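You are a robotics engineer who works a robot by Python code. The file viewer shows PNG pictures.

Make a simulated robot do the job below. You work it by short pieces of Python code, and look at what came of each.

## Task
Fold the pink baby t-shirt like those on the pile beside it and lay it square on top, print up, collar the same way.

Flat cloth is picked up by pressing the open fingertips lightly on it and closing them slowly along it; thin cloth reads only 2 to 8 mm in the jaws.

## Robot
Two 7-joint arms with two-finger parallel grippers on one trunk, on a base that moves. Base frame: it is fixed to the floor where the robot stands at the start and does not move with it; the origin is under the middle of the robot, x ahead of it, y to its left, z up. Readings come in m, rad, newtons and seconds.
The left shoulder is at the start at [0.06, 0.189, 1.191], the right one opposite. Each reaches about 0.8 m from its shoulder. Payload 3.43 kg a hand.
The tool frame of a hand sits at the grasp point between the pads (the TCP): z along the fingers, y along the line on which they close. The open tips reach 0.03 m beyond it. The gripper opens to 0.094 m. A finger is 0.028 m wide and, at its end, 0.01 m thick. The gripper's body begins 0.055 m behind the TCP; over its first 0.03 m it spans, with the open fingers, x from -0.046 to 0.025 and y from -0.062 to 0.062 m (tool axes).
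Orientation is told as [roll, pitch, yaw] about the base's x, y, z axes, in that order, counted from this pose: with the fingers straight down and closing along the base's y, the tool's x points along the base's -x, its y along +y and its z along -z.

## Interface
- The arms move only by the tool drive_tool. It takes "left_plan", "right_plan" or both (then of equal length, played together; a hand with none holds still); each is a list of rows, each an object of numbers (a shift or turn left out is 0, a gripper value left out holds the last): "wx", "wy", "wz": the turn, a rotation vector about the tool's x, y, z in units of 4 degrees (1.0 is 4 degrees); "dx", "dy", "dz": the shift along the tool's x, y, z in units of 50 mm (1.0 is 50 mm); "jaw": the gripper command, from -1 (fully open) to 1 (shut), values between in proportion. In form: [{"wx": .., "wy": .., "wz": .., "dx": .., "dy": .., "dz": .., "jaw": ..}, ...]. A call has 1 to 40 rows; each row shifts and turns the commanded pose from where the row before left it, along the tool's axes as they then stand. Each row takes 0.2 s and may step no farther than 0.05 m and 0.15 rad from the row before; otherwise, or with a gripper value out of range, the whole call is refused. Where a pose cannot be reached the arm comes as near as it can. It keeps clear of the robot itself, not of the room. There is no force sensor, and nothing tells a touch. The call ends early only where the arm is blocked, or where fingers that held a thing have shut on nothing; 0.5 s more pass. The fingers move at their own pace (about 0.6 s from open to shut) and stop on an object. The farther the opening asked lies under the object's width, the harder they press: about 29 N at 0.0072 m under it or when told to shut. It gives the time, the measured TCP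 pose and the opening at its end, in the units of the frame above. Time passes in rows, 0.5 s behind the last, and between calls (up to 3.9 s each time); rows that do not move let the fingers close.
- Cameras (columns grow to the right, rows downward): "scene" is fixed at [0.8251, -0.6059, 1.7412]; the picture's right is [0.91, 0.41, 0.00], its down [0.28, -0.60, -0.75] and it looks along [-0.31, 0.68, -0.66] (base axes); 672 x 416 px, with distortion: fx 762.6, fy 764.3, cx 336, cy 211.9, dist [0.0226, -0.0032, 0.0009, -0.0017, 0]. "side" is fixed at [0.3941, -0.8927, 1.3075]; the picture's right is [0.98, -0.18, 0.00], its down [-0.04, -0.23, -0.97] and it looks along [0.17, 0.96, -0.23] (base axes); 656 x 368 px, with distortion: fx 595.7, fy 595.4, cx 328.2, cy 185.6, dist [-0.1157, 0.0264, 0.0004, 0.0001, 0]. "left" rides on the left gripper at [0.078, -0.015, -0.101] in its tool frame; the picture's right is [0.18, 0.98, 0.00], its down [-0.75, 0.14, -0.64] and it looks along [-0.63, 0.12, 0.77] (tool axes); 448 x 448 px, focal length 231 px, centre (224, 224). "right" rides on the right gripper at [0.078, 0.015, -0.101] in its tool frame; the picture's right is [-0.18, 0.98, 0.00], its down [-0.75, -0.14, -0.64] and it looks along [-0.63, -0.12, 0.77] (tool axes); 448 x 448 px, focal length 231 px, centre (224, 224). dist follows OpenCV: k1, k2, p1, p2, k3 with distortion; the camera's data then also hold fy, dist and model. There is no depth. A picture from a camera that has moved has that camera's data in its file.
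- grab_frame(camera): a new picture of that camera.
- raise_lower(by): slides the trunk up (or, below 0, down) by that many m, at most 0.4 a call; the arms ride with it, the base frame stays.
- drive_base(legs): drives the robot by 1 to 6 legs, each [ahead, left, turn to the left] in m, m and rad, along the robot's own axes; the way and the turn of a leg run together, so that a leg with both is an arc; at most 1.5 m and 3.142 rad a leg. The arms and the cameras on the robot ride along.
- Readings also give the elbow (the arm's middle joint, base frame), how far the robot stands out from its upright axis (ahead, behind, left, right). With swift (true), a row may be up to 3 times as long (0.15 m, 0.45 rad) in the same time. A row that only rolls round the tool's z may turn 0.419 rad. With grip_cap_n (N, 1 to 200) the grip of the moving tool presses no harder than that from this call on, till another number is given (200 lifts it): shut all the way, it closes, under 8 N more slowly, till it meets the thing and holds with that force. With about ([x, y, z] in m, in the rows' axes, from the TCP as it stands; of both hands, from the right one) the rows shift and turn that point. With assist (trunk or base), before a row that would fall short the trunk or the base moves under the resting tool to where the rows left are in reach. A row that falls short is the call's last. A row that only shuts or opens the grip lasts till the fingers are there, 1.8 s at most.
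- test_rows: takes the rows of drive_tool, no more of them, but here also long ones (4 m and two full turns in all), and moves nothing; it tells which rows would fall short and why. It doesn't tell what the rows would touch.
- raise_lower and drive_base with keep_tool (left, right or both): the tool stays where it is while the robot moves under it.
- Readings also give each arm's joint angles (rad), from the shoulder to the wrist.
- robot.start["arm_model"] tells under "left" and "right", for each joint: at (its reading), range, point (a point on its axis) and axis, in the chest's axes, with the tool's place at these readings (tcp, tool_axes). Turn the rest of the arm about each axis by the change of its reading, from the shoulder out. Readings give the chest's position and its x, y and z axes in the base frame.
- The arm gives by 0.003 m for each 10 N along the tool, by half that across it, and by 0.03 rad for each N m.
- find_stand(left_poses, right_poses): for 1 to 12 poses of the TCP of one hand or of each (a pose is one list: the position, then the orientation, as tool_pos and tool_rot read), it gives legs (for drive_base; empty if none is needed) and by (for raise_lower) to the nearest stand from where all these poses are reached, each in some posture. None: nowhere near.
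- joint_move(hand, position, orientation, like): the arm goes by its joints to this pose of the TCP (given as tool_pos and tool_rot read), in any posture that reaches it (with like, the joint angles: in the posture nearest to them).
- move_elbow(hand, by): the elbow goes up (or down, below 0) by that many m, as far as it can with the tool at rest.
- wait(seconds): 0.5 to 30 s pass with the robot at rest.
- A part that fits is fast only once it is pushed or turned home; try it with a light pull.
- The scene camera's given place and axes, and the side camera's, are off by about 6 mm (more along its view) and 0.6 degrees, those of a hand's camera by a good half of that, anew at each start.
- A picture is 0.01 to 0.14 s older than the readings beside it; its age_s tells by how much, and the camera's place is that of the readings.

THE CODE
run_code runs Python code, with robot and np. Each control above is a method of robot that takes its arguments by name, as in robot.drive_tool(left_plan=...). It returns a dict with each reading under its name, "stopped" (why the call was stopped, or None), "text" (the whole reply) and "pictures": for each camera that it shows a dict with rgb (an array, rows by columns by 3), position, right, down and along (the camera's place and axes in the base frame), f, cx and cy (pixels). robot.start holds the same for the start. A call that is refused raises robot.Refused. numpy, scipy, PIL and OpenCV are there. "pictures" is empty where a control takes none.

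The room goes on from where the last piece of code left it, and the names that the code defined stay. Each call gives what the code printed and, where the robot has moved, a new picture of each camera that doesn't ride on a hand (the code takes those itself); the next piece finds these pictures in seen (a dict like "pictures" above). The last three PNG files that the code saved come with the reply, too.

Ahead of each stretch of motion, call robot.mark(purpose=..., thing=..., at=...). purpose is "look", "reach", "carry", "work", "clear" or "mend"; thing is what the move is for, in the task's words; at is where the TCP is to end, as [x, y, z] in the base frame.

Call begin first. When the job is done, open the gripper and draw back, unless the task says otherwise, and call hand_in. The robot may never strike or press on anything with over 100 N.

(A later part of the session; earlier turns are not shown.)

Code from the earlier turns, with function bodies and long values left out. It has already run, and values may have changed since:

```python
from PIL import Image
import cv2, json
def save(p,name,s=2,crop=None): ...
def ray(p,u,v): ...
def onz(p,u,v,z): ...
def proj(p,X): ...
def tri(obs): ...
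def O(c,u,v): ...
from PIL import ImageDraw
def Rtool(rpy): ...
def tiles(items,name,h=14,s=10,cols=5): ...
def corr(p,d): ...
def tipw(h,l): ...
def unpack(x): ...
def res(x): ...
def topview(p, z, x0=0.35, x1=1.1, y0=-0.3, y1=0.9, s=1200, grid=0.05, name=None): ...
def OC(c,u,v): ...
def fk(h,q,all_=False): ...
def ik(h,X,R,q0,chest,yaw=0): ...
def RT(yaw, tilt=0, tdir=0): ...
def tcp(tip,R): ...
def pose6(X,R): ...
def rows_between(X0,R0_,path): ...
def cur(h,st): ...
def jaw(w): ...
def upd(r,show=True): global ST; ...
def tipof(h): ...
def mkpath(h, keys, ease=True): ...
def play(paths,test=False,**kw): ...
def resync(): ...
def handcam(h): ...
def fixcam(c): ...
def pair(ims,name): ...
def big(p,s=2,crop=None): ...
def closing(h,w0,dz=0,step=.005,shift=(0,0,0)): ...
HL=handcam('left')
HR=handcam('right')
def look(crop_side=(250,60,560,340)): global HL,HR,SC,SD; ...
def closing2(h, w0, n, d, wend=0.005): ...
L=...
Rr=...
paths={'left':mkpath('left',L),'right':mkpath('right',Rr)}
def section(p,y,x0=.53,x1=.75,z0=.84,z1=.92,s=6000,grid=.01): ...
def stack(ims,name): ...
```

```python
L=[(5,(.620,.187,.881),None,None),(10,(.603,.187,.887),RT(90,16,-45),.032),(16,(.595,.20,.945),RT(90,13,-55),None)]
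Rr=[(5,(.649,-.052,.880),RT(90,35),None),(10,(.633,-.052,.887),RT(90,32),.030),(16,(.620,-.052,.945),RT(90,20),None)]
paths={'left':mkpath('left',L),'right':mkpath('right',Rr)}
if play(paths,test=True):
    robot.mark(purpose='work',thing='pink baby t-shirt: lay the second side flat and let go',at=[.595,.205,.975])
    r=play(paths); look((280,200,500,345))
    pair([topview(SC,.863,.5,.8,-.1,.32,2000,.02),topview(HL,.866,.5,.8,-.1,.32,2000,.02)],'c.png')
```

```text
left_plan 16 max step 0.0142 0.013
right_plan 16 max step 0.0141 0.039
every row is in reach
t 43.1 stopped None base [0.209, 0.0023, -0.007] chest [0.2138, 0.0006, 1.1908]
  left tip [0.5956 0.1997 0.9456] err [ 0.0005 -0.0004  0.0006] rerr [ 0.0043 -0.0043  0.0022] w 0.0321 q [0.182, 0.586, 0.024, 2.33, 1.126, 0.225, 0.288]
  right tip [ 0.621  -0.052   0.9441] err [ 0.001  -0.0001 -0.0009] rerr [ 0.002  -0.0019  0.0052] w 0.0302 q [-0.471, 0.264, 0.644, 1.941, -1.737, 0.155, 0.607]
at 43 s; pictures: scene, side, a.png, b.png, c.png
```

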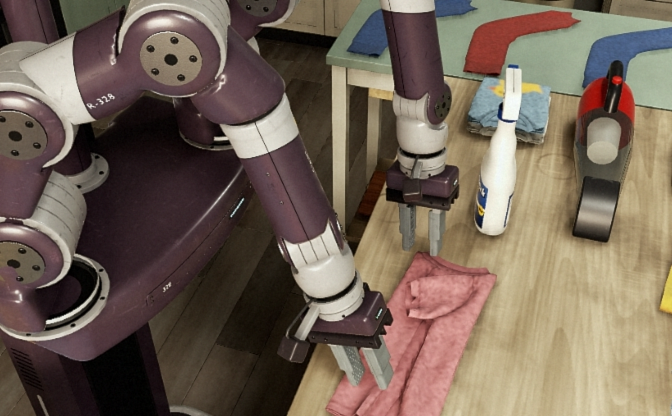

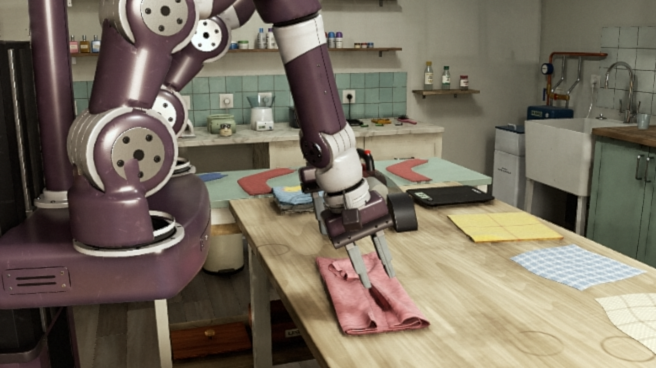

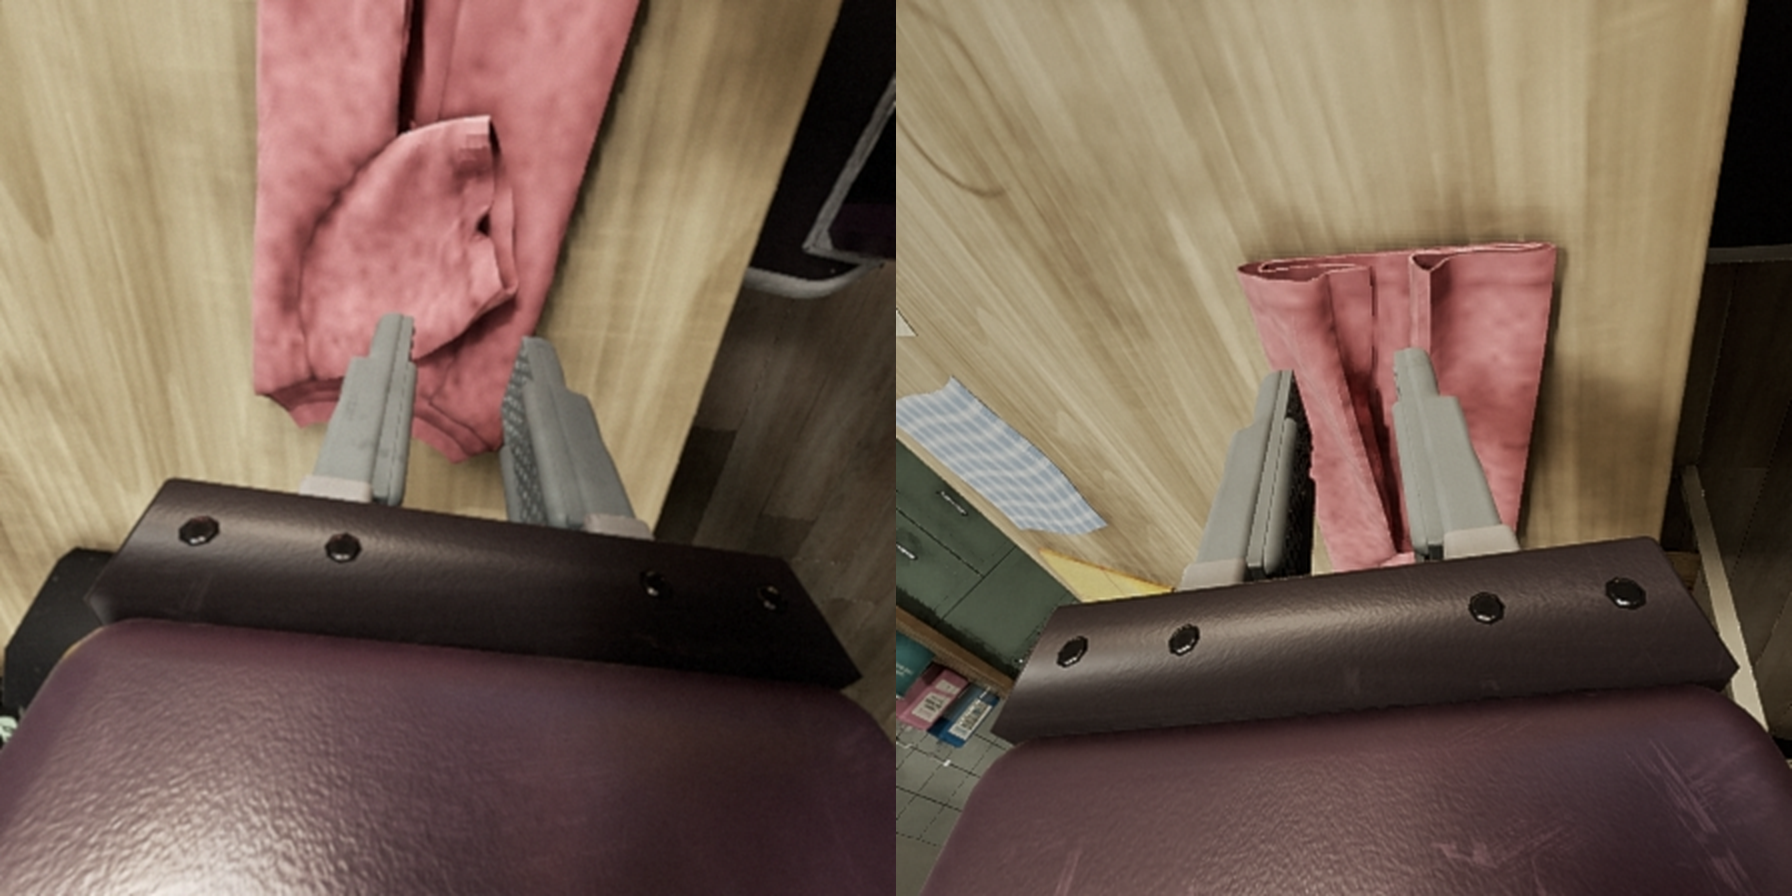

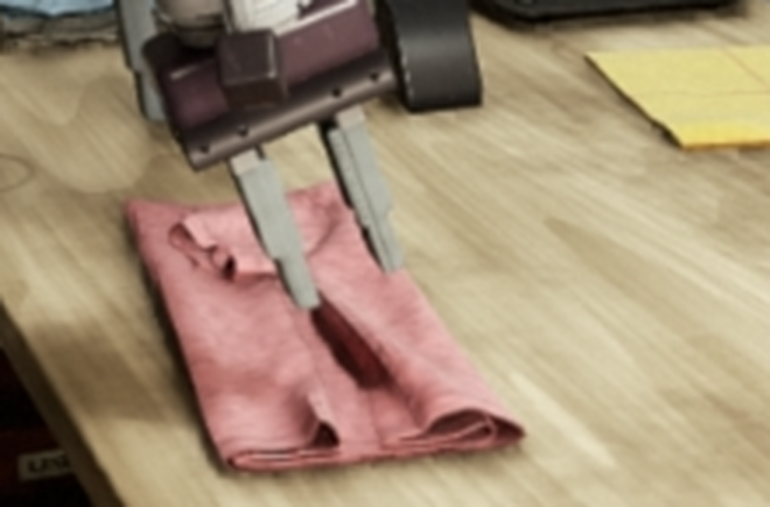

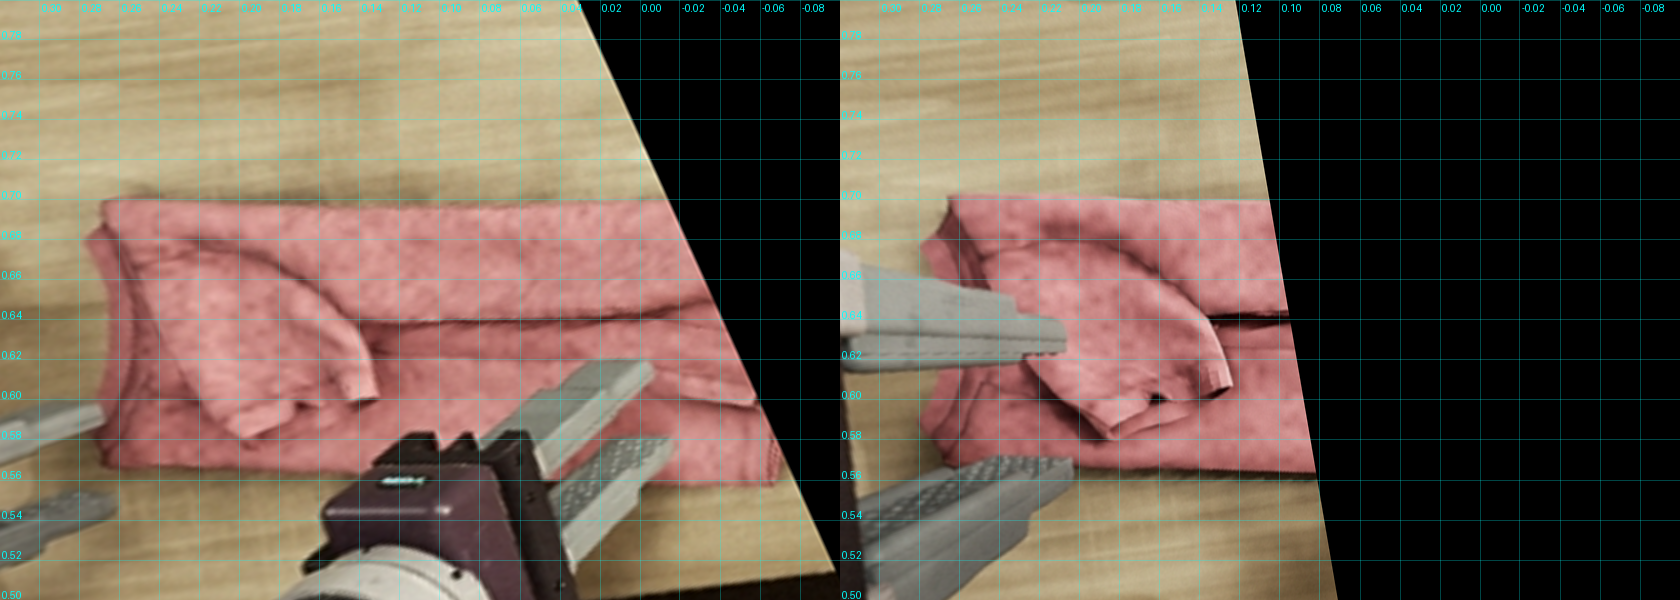

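```python
pair([topview(HR,.863,.52,.74,-.1,.1,3600,.01),topview(SD,.863,.52,.74,-.1,.1,3600,.01)],'a.png')
stack([section(HR,-.066),section(SD,-.068)],'b.png')
L=[(7,(.615,.09,.945),RT(50,7,-70),.05),(14,(.629,-.034,.905),RT(0),None)]
Rr=[(7,(.57,-.18,.985),RT(88,14,-15),None),(14,(.53,-.29,1.03),RT(85,8,-30),None)]
paths={'left':mkpath('left',L),'right':mkpath('right',Rr)}
play(paths,test=True)
```

```text
left_plan 14 max step 0.023 0.142
right_plan 14 max step 0.0234 0.021
every row is in reach
at 43 s; pictures: scene, side, a.png, b.png
```

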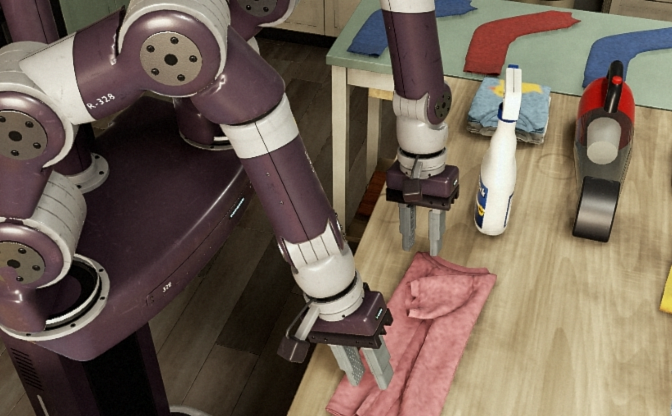

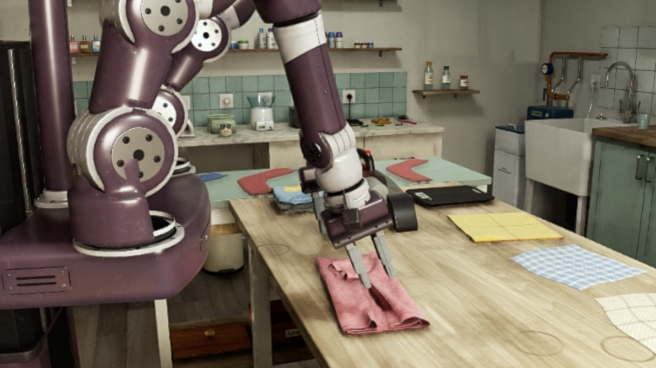

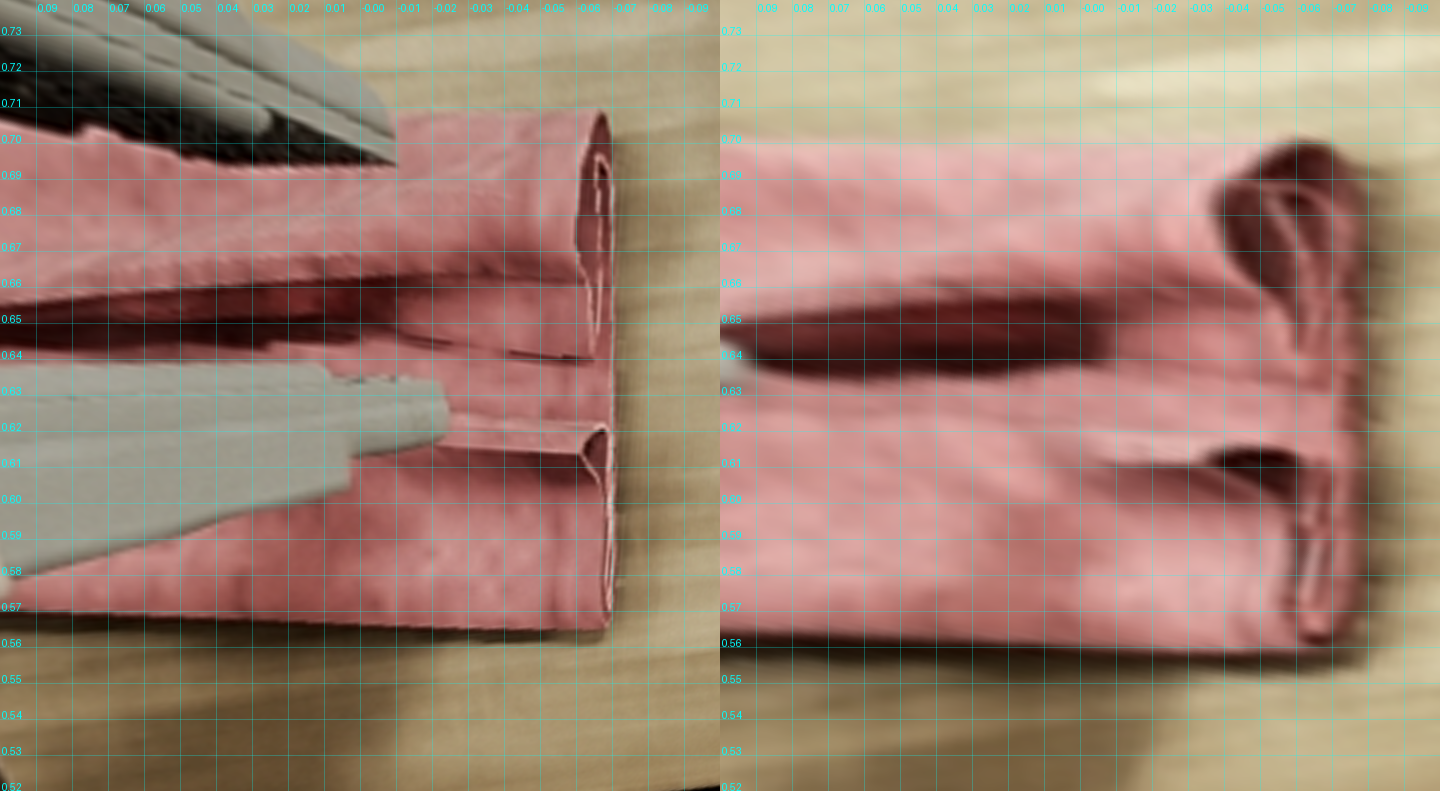

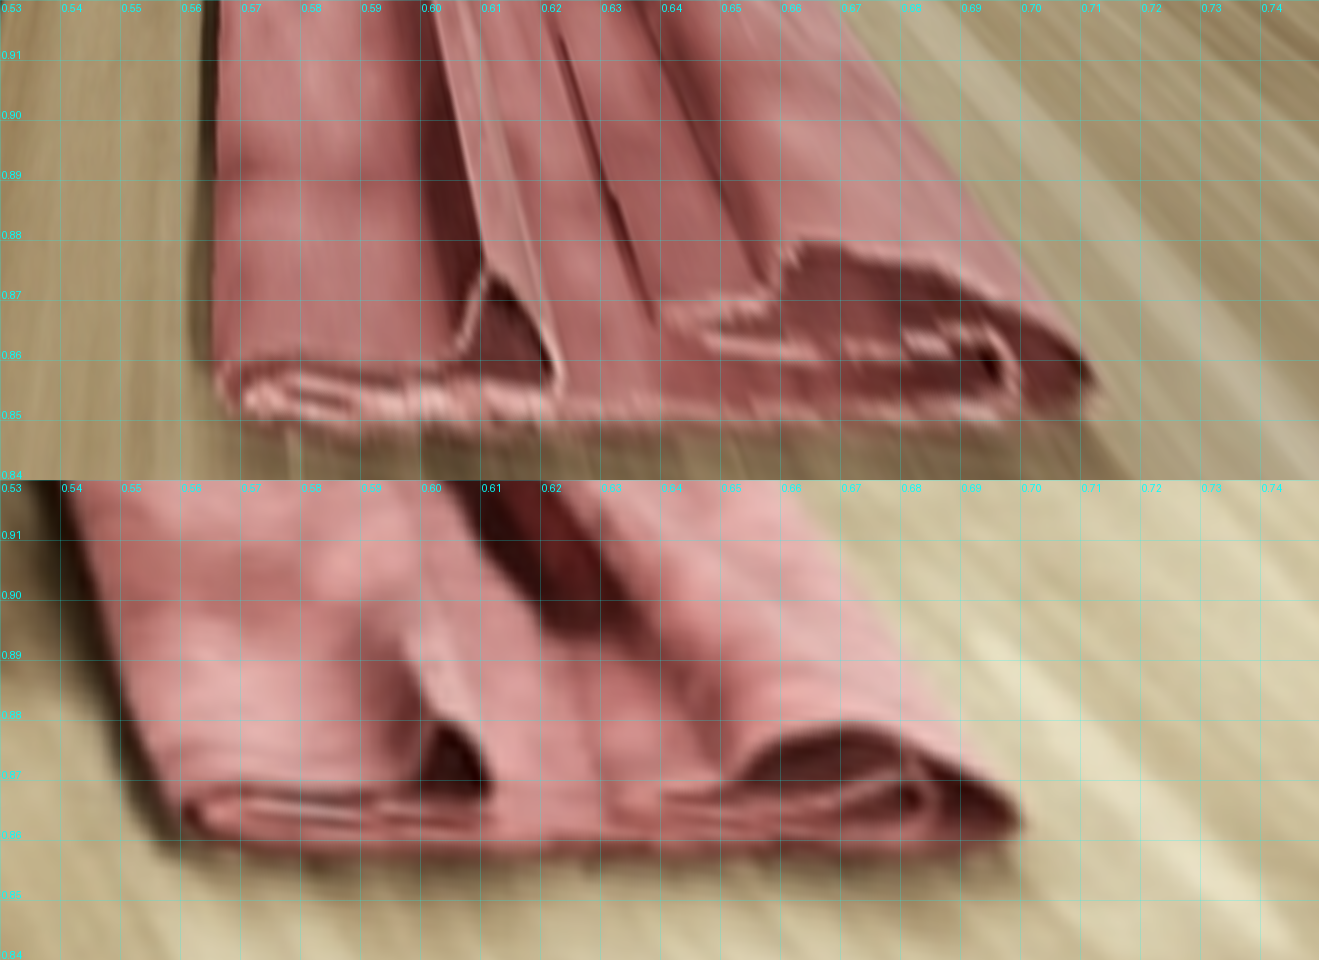

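```python
robot.mark(purpose='reach',thing='pink baby t-shirt: middle of the hem',at=[.629,-.035,.888])
r=play(paths); look((280,200,500,345))
pair([topview(HL,.862,.52,.74,-.1,.1,3600,.01),topview(SC,.863,.5,.8,-.1,.32,2000,.02)],'c.png')
```

```text
t 47.0 stopped None base [0.209, 0.0024, -0.007] chest [0.214, -0.0012, 1.187]
  left tip [ 0.6305 -0.0345  0.9046] err [ 0.0014 -0.0005 -0.0004] rerr [ 0.    -0.002  0.003] w 0.0502 q [-0.557, 0.976, -0.206, 1.904, -0.002, 0.466, 0.564]
  right tip [ 0.531  -0.291   1.0294] err [ 0.001  -0.001  -0.0006] rerr [-0.0011  0.0008  0.0002] w 0.0302 q [0.351, 0.143, 0.094, 2.447, -0.077, 0.319, -1.765]
at 47 s; pictures: scene, side, a.png, b.png, c.png
```

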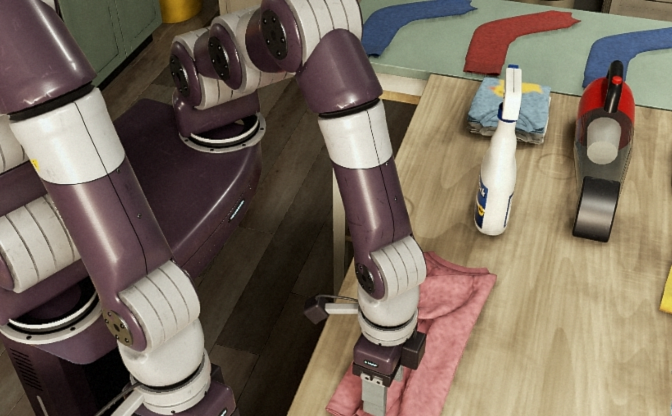

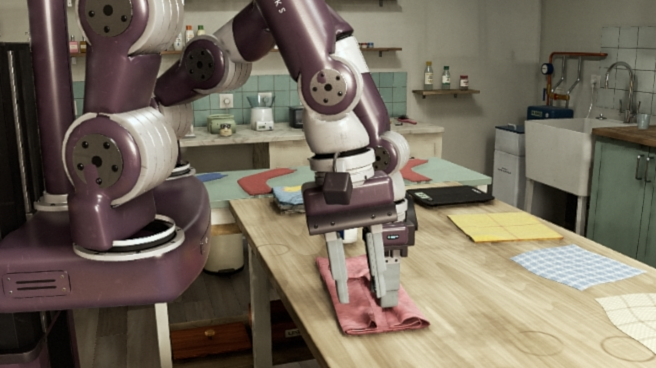

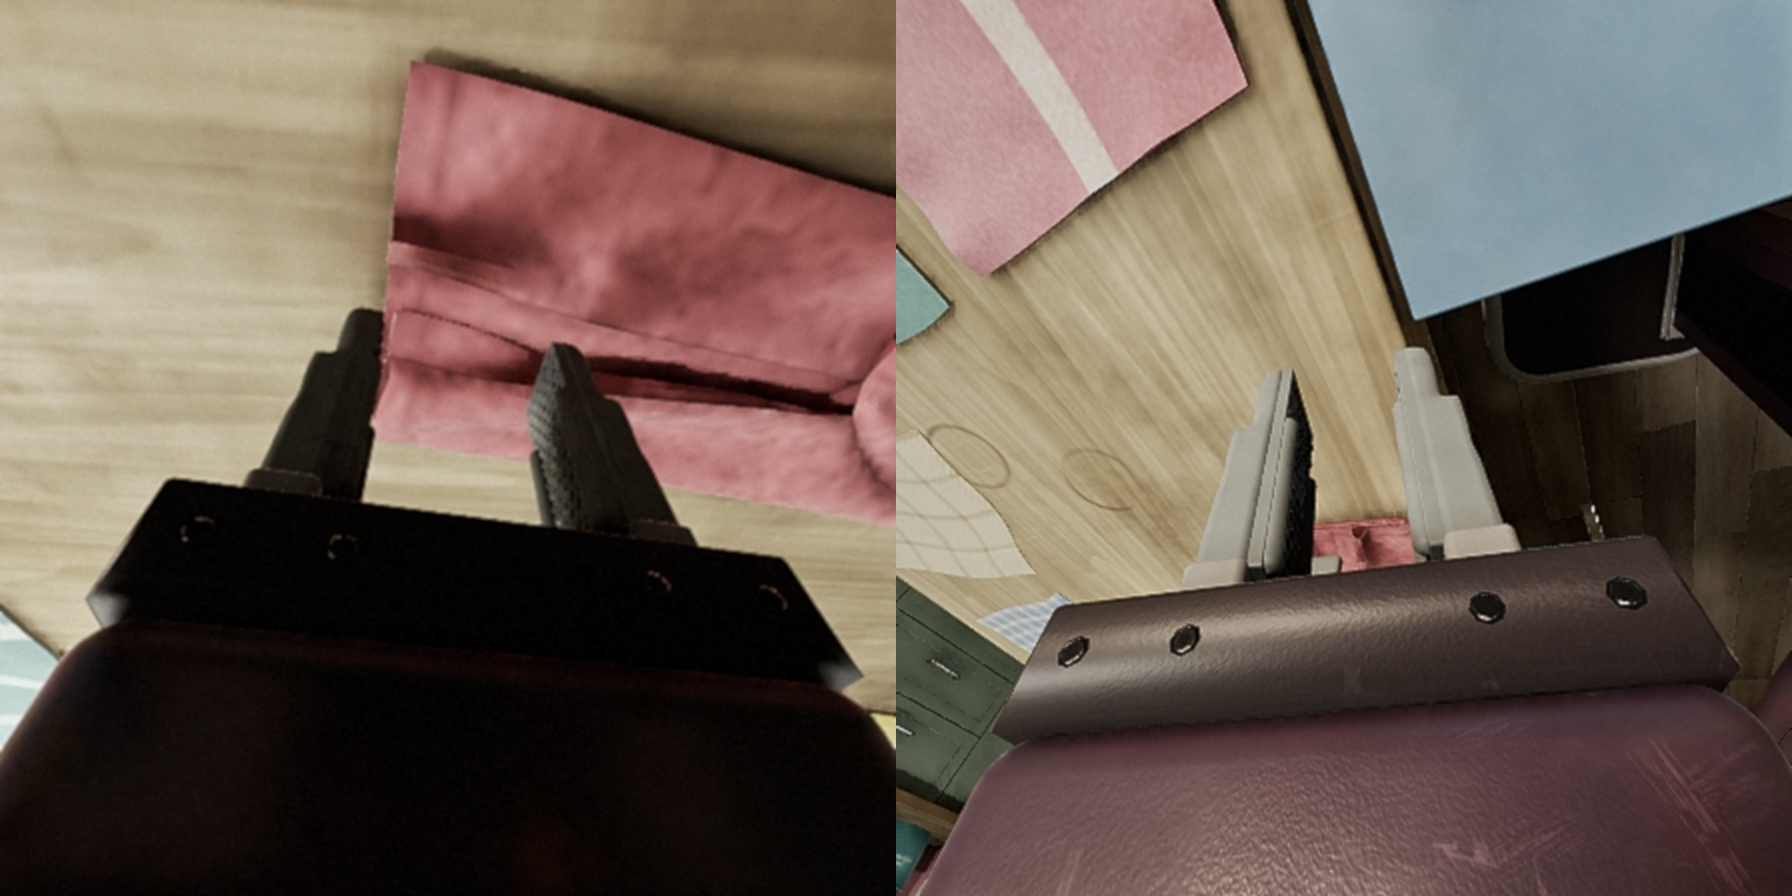

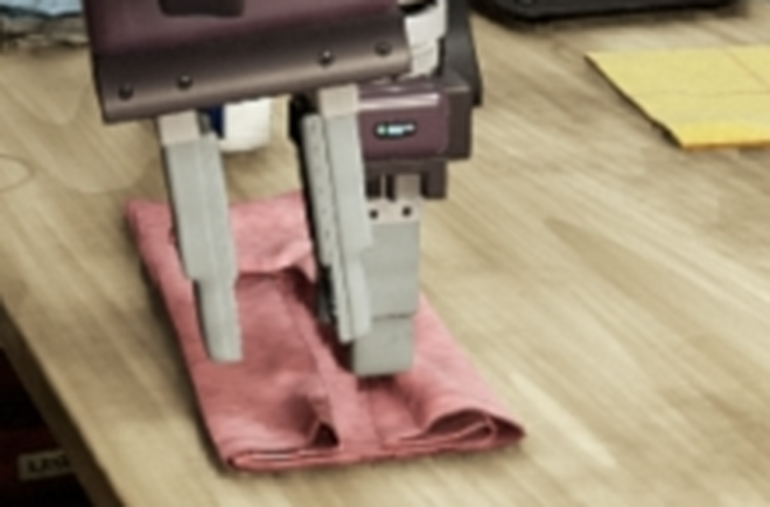

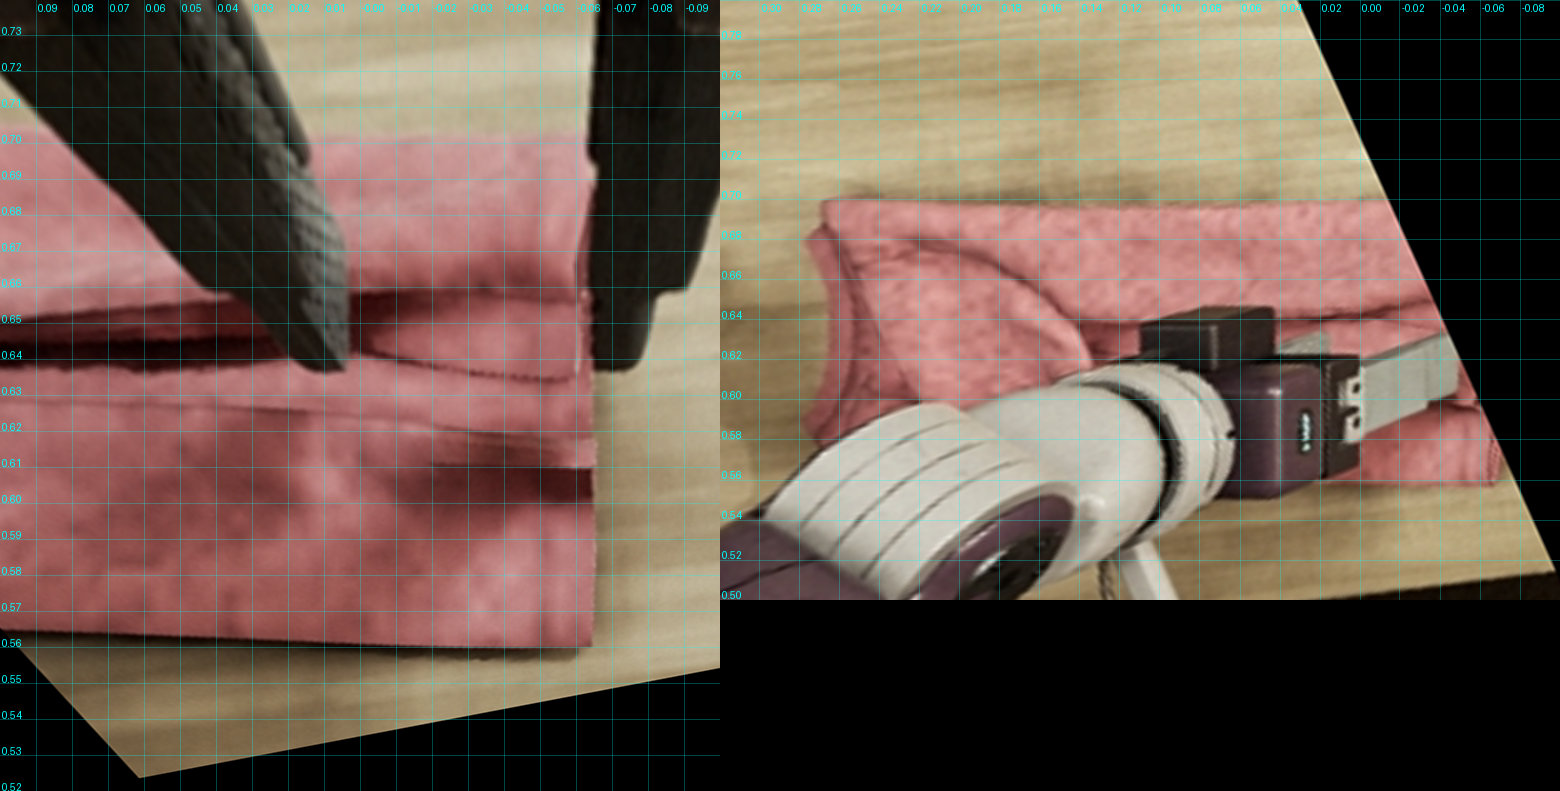

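```python
paths={'left':mkpath('left',[(4,(.629,-.030,.873),RT(0),None),(7,(.629,-.030,.858),None,None)])}
r=play(paths); look((280,200,500,345))
```

```text
t 48.6 stopped None base [0.209, 0.0024, -0.007] chest [0.2128, -0.001, 1.1873]
  left tip [ 0.631  -0.0307  0.862 ] err [ 0.0019 -0.0007  0.004 ] rerr [ 0.    -0.005  0.003] w 0.0502 q [-0.548, 1.068, -0.166, 1.855, -0.003, 0.379, 0.557]
  right tip [ 0.53   -0.2903  1.0298] err [ 0.     -0.0003 -0.0002] rerr [-0.0012 -0.0002  0.0002] w 0.0302 q [0.351, 0.143, 0.094, 2.449, -0.079, 0.318, -1.763]
at 49 s; pictures: scene, side, a.png, b.png
```

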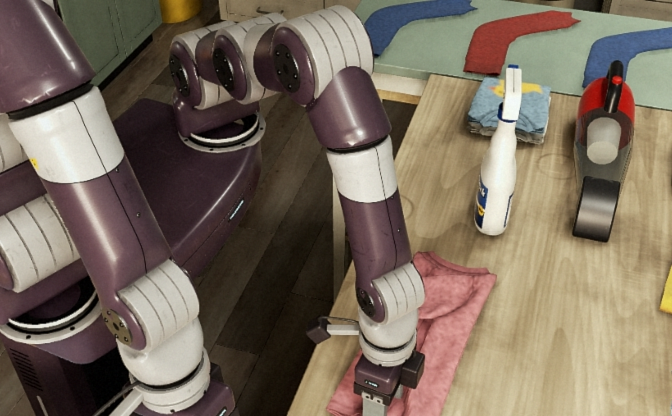

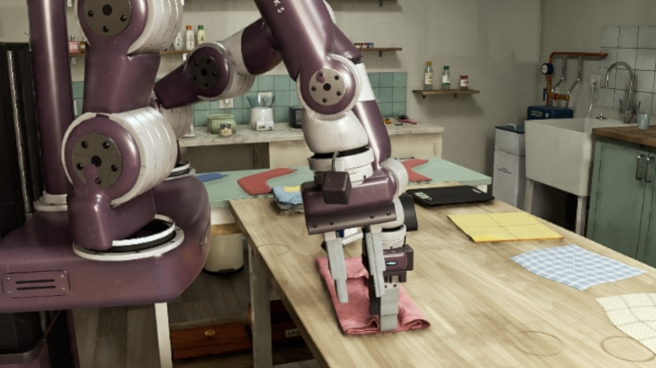

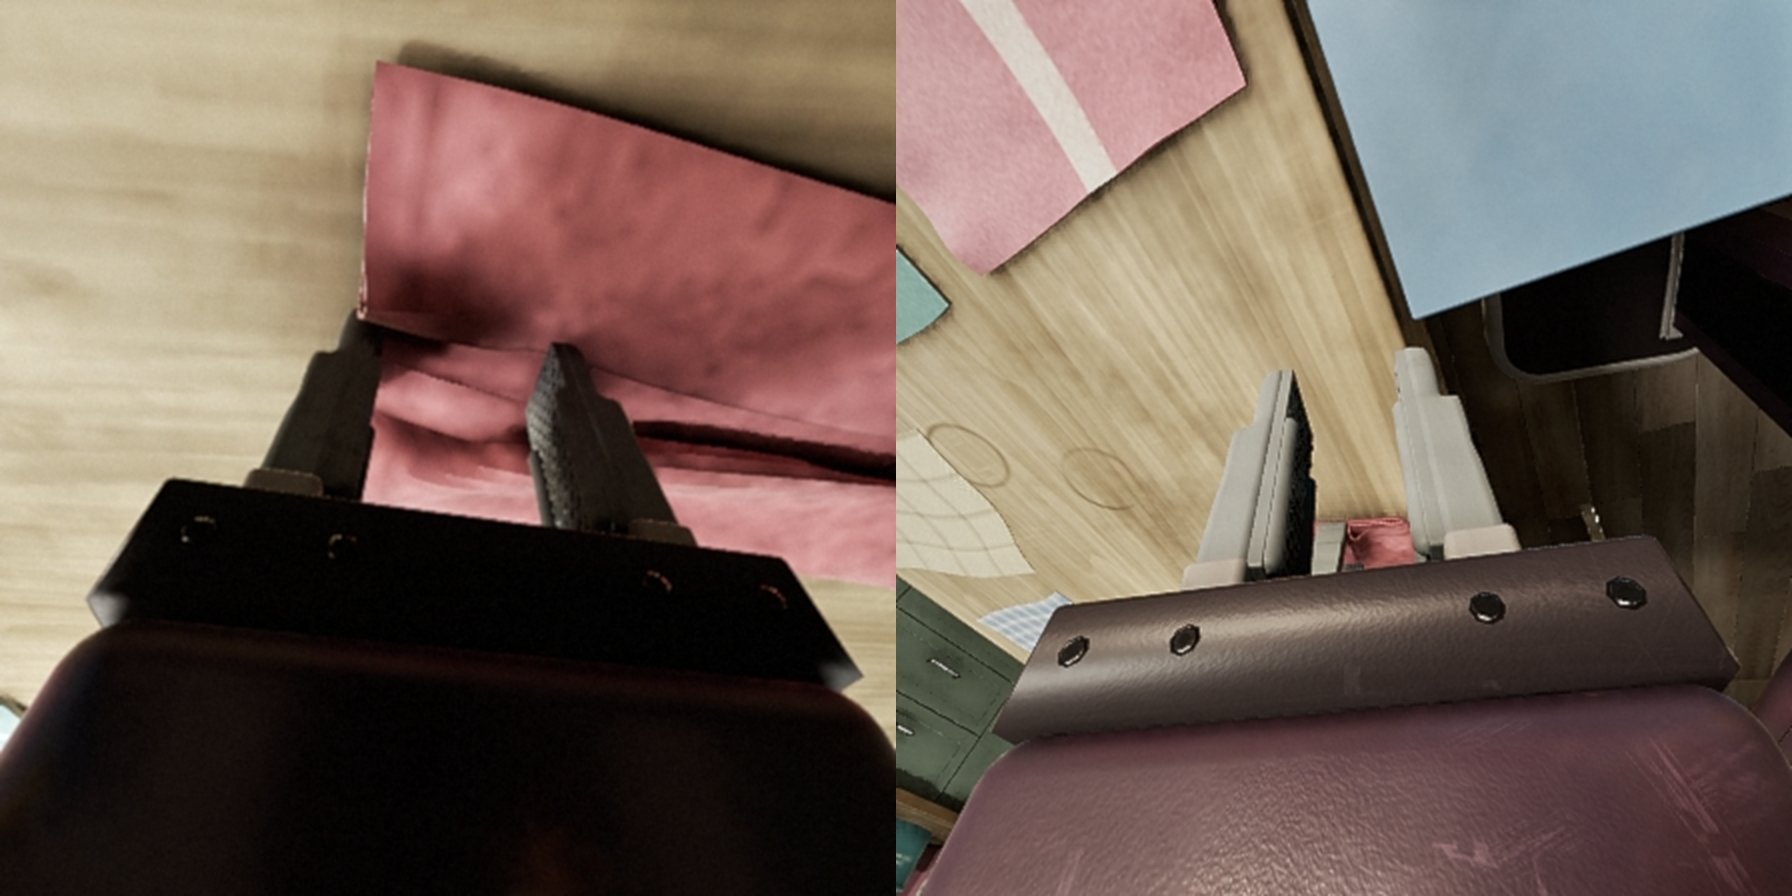

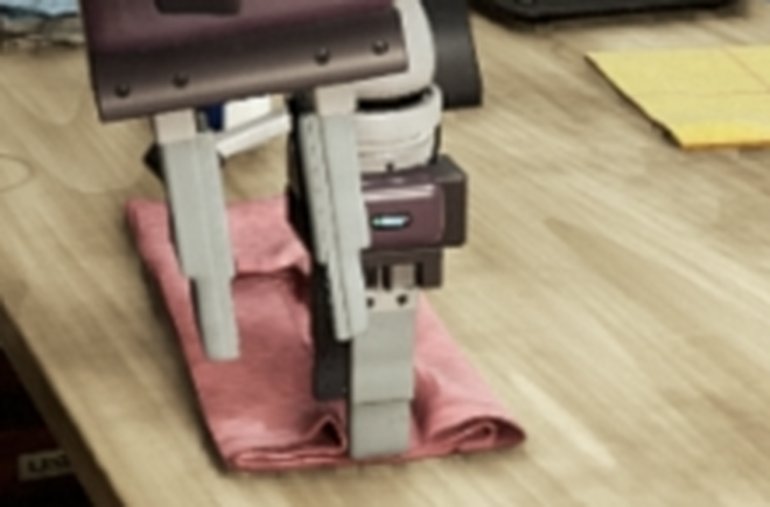

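```python
robot.mark(purpose='work',thing='pink baby t-shirt: pinch the hem',at=[.629,-.05,.888])
r=play({'left':closing2('left',.050,8,(0,-1,0),wend=.008)});look((280,200,500,345))
```

```text
t 50.7 stopped None base [0.209, 0.0024, -0.007] chest [0.213, -0.0009, 1.1871]
  left tip [ 0.6315 -0.0502  0.862 ] err [0.0024 0.0008 0.004 ] rerr [ 0.    -0.002  0.   ] w 0.0065 q [-0.585, 1.089, -0.173, 1.805, -0.002, 0.417, 0.588]
  right tip [ 0.5303 -0.2902  1.0298] err [ 0.0003 -0.0002 -0.0002] rerr [-0.0012 -0.0002  0.0002] w 0.0302 q [0.349, 0.143, 0.094, 2.447, -0.079, 0.319, -1.763]
at 51 s; pictures: scene, side, a.png, b.png
```

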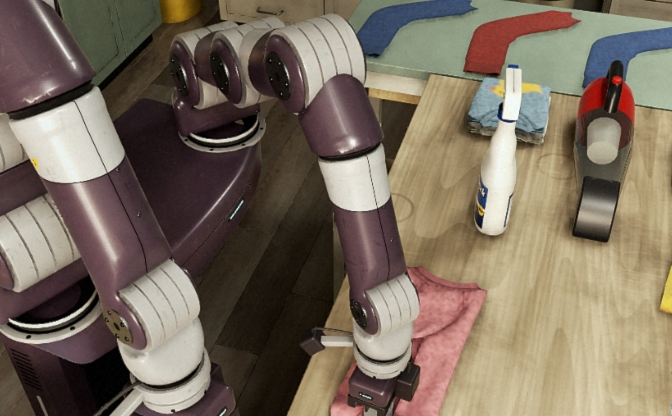

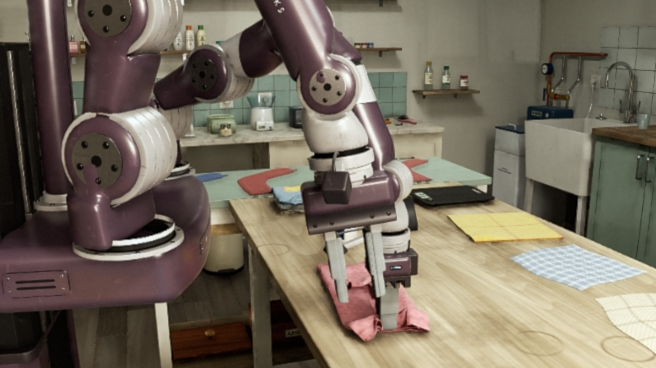

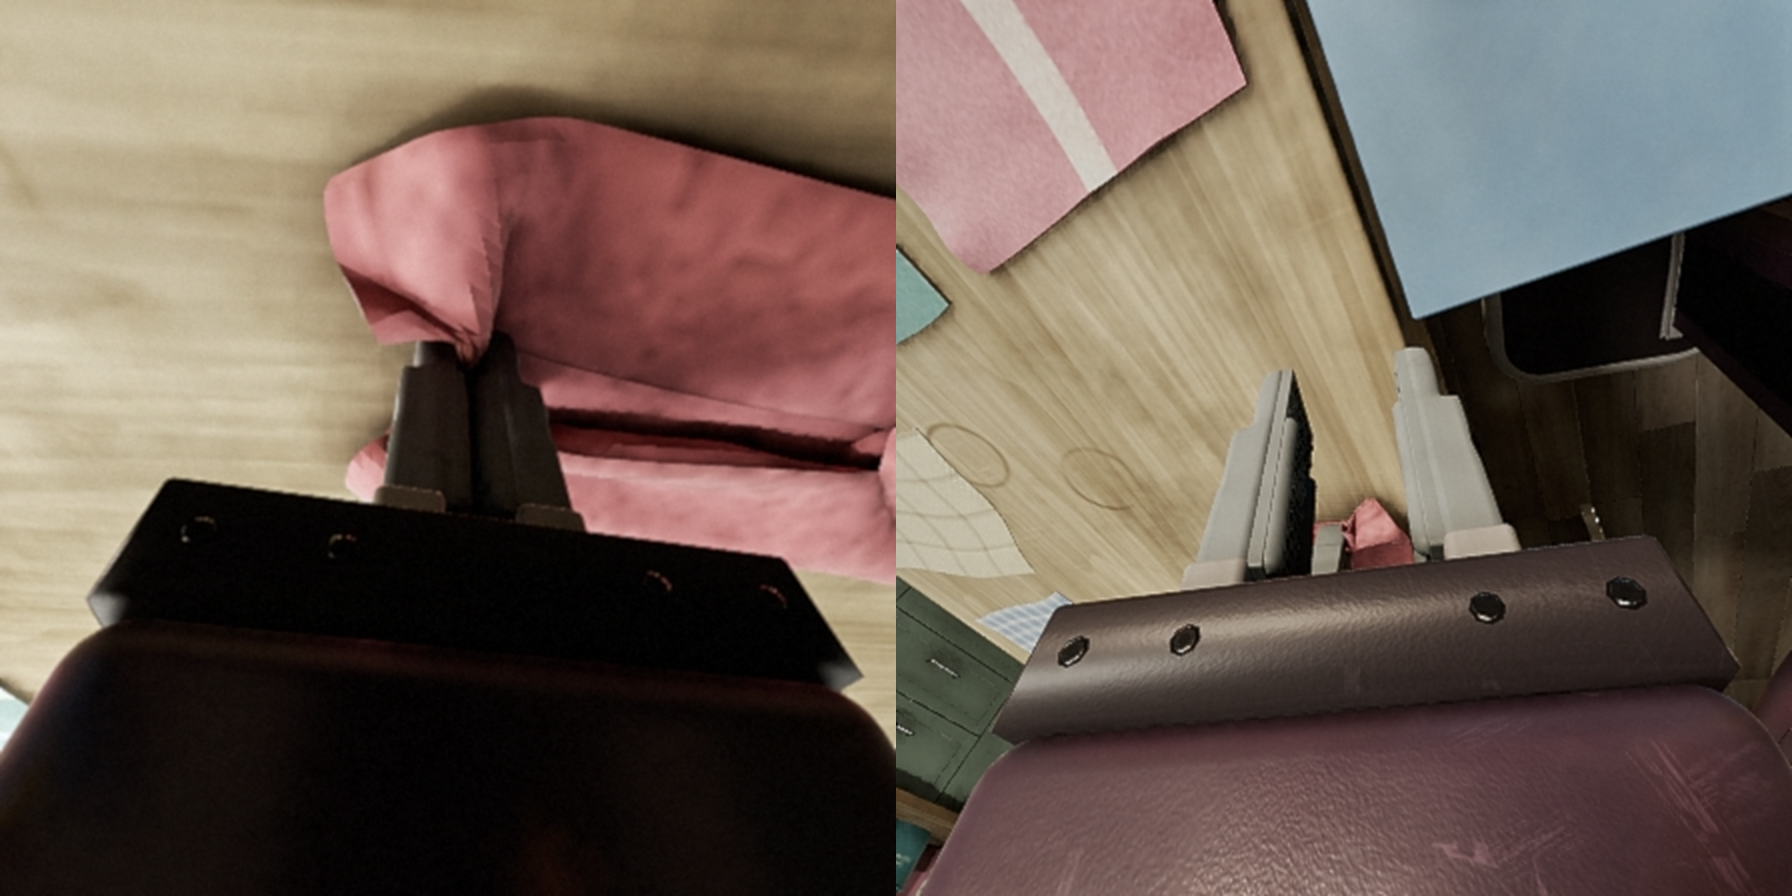

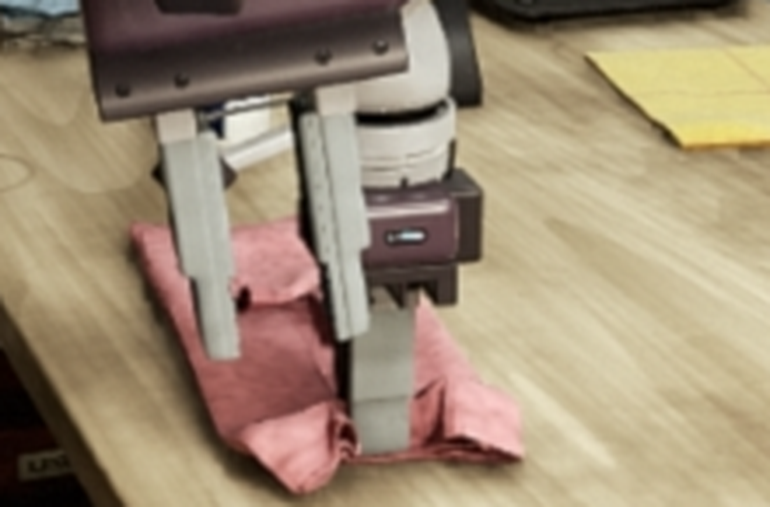

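```python
paths={'left':mkpath('left',[(5,(.631,-.030,.905),RT(0,4,-90),None),(13,(.632,.065,.968),RT(0,20,-90),None)])}
if play(paths,test=True):
    robot.mark(purpose='work',thing='pink baby t-shirt: fold the hem up to the collar',at=[.632,.191,.913])
    r=play(paths); look((280,170,500,345))
    save(SC,'c.png',4,(330,200,540,416))
```

```text
left_plan 13 max step 0.0196 0.04
every row is in reach
t 53.9 stopped None base [0.209, 0.0023, -0.007] chest [0.2138, -0.0006, 1.1871]
  left tip [0.633  0.0648 0.9686] err [ 0.001  -0.0004  0.0006] rerr [ 0.0041  0.     -0.    ] w 0.0063 q [-0.119, 0.7, -0.12, 2.136, 0.768, 0.508, -0.571]
  right tip [ 0.5307 -0.2903  1.0297] err [ 0.0007 -0.0003 -0.0003] rerr [-0.0011  0.0008  0.0002] w 0.0302 q [0.351, 0.141, 0.094, 2.449, -0.079, 0.319, -1.765]
at 54 s; pictures: scene, side, a.png, b.png, c.png
```

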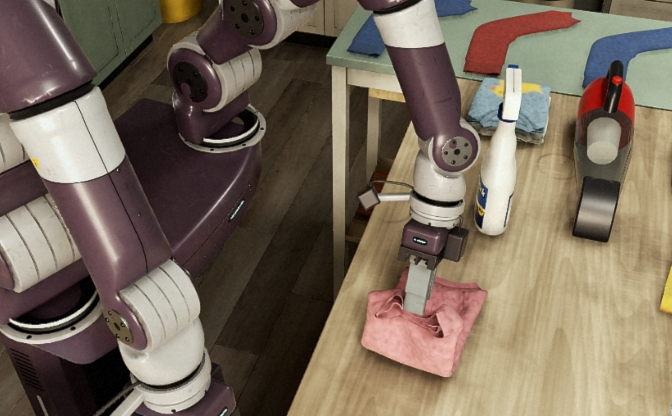

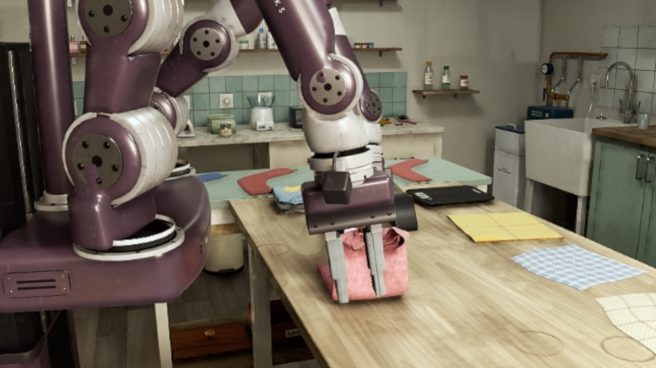

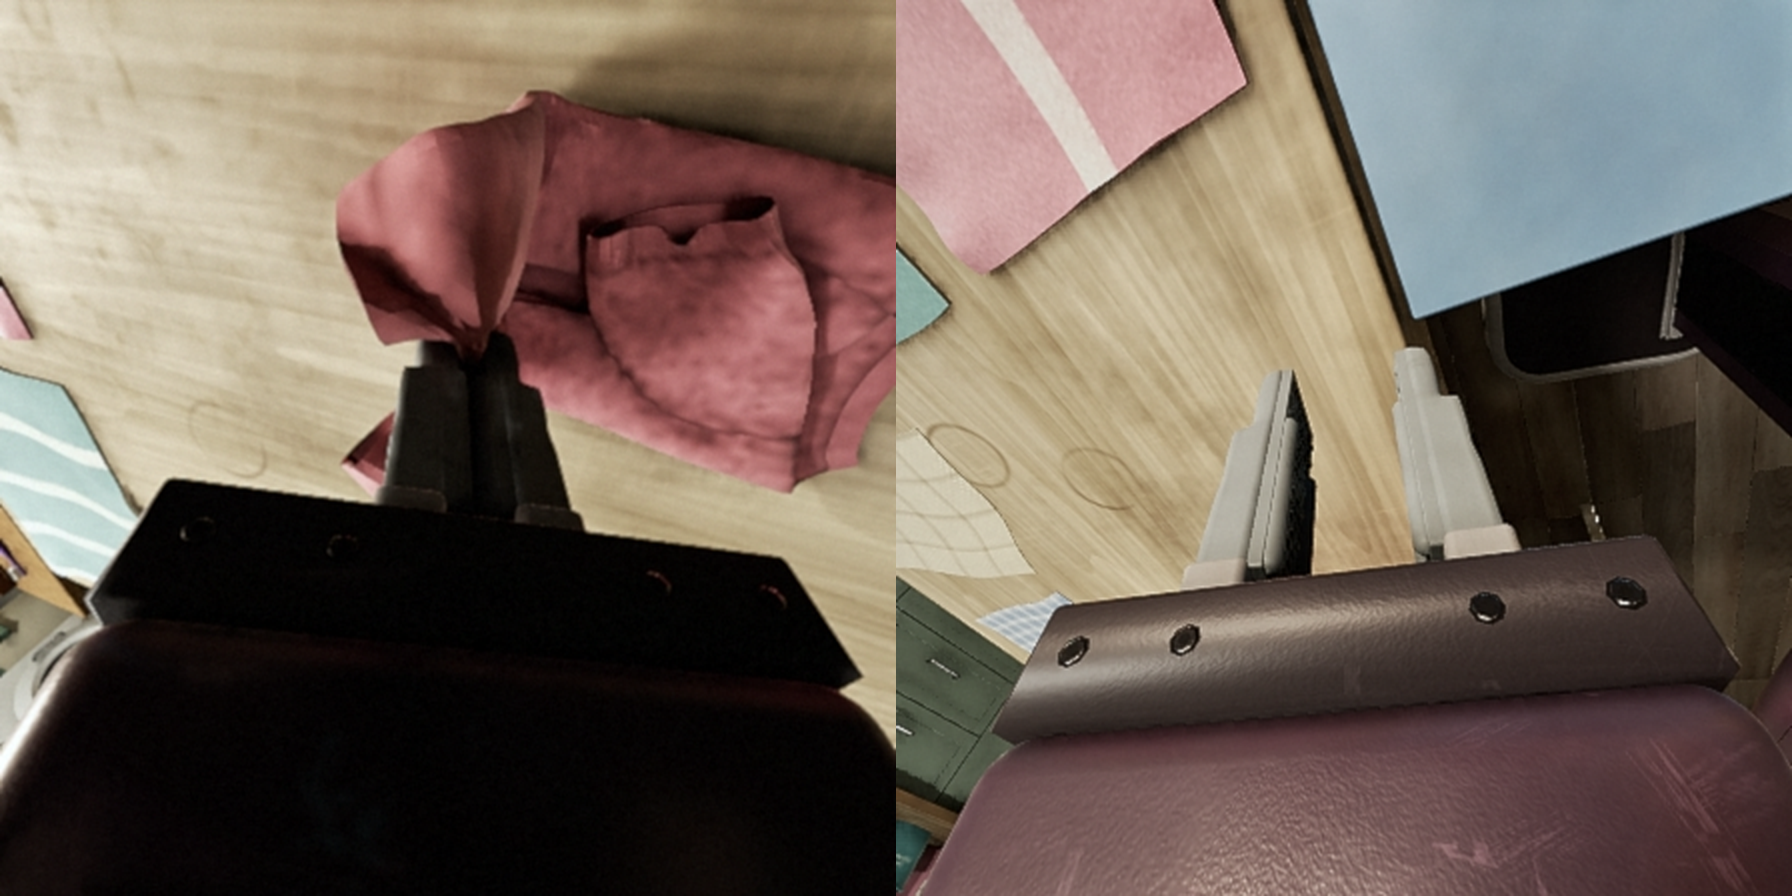

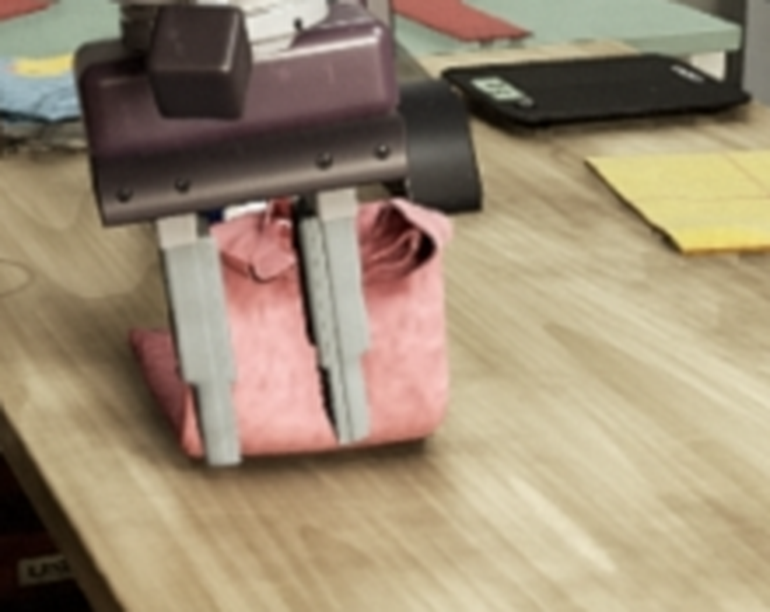

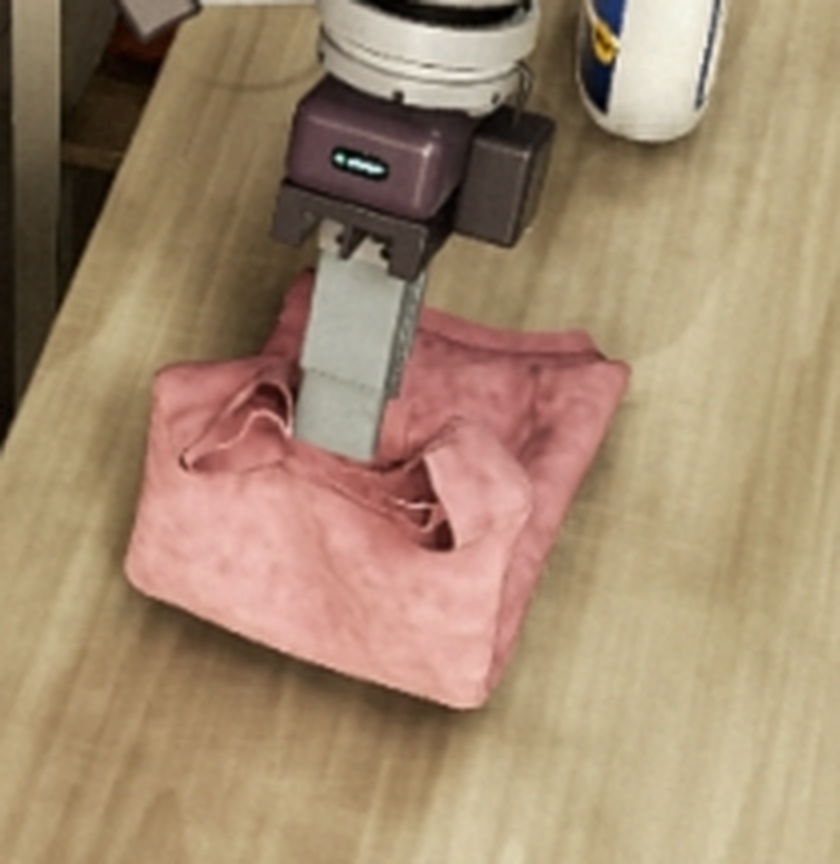

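```python
pair([topview(SC,.862,.5,.76,-.02,.30,2600,.01),topview(HL,.862,.5,.76,-.02,.30,2600,.01)],'a.png')
```

```text
at 54 s; pictures: a.png
```

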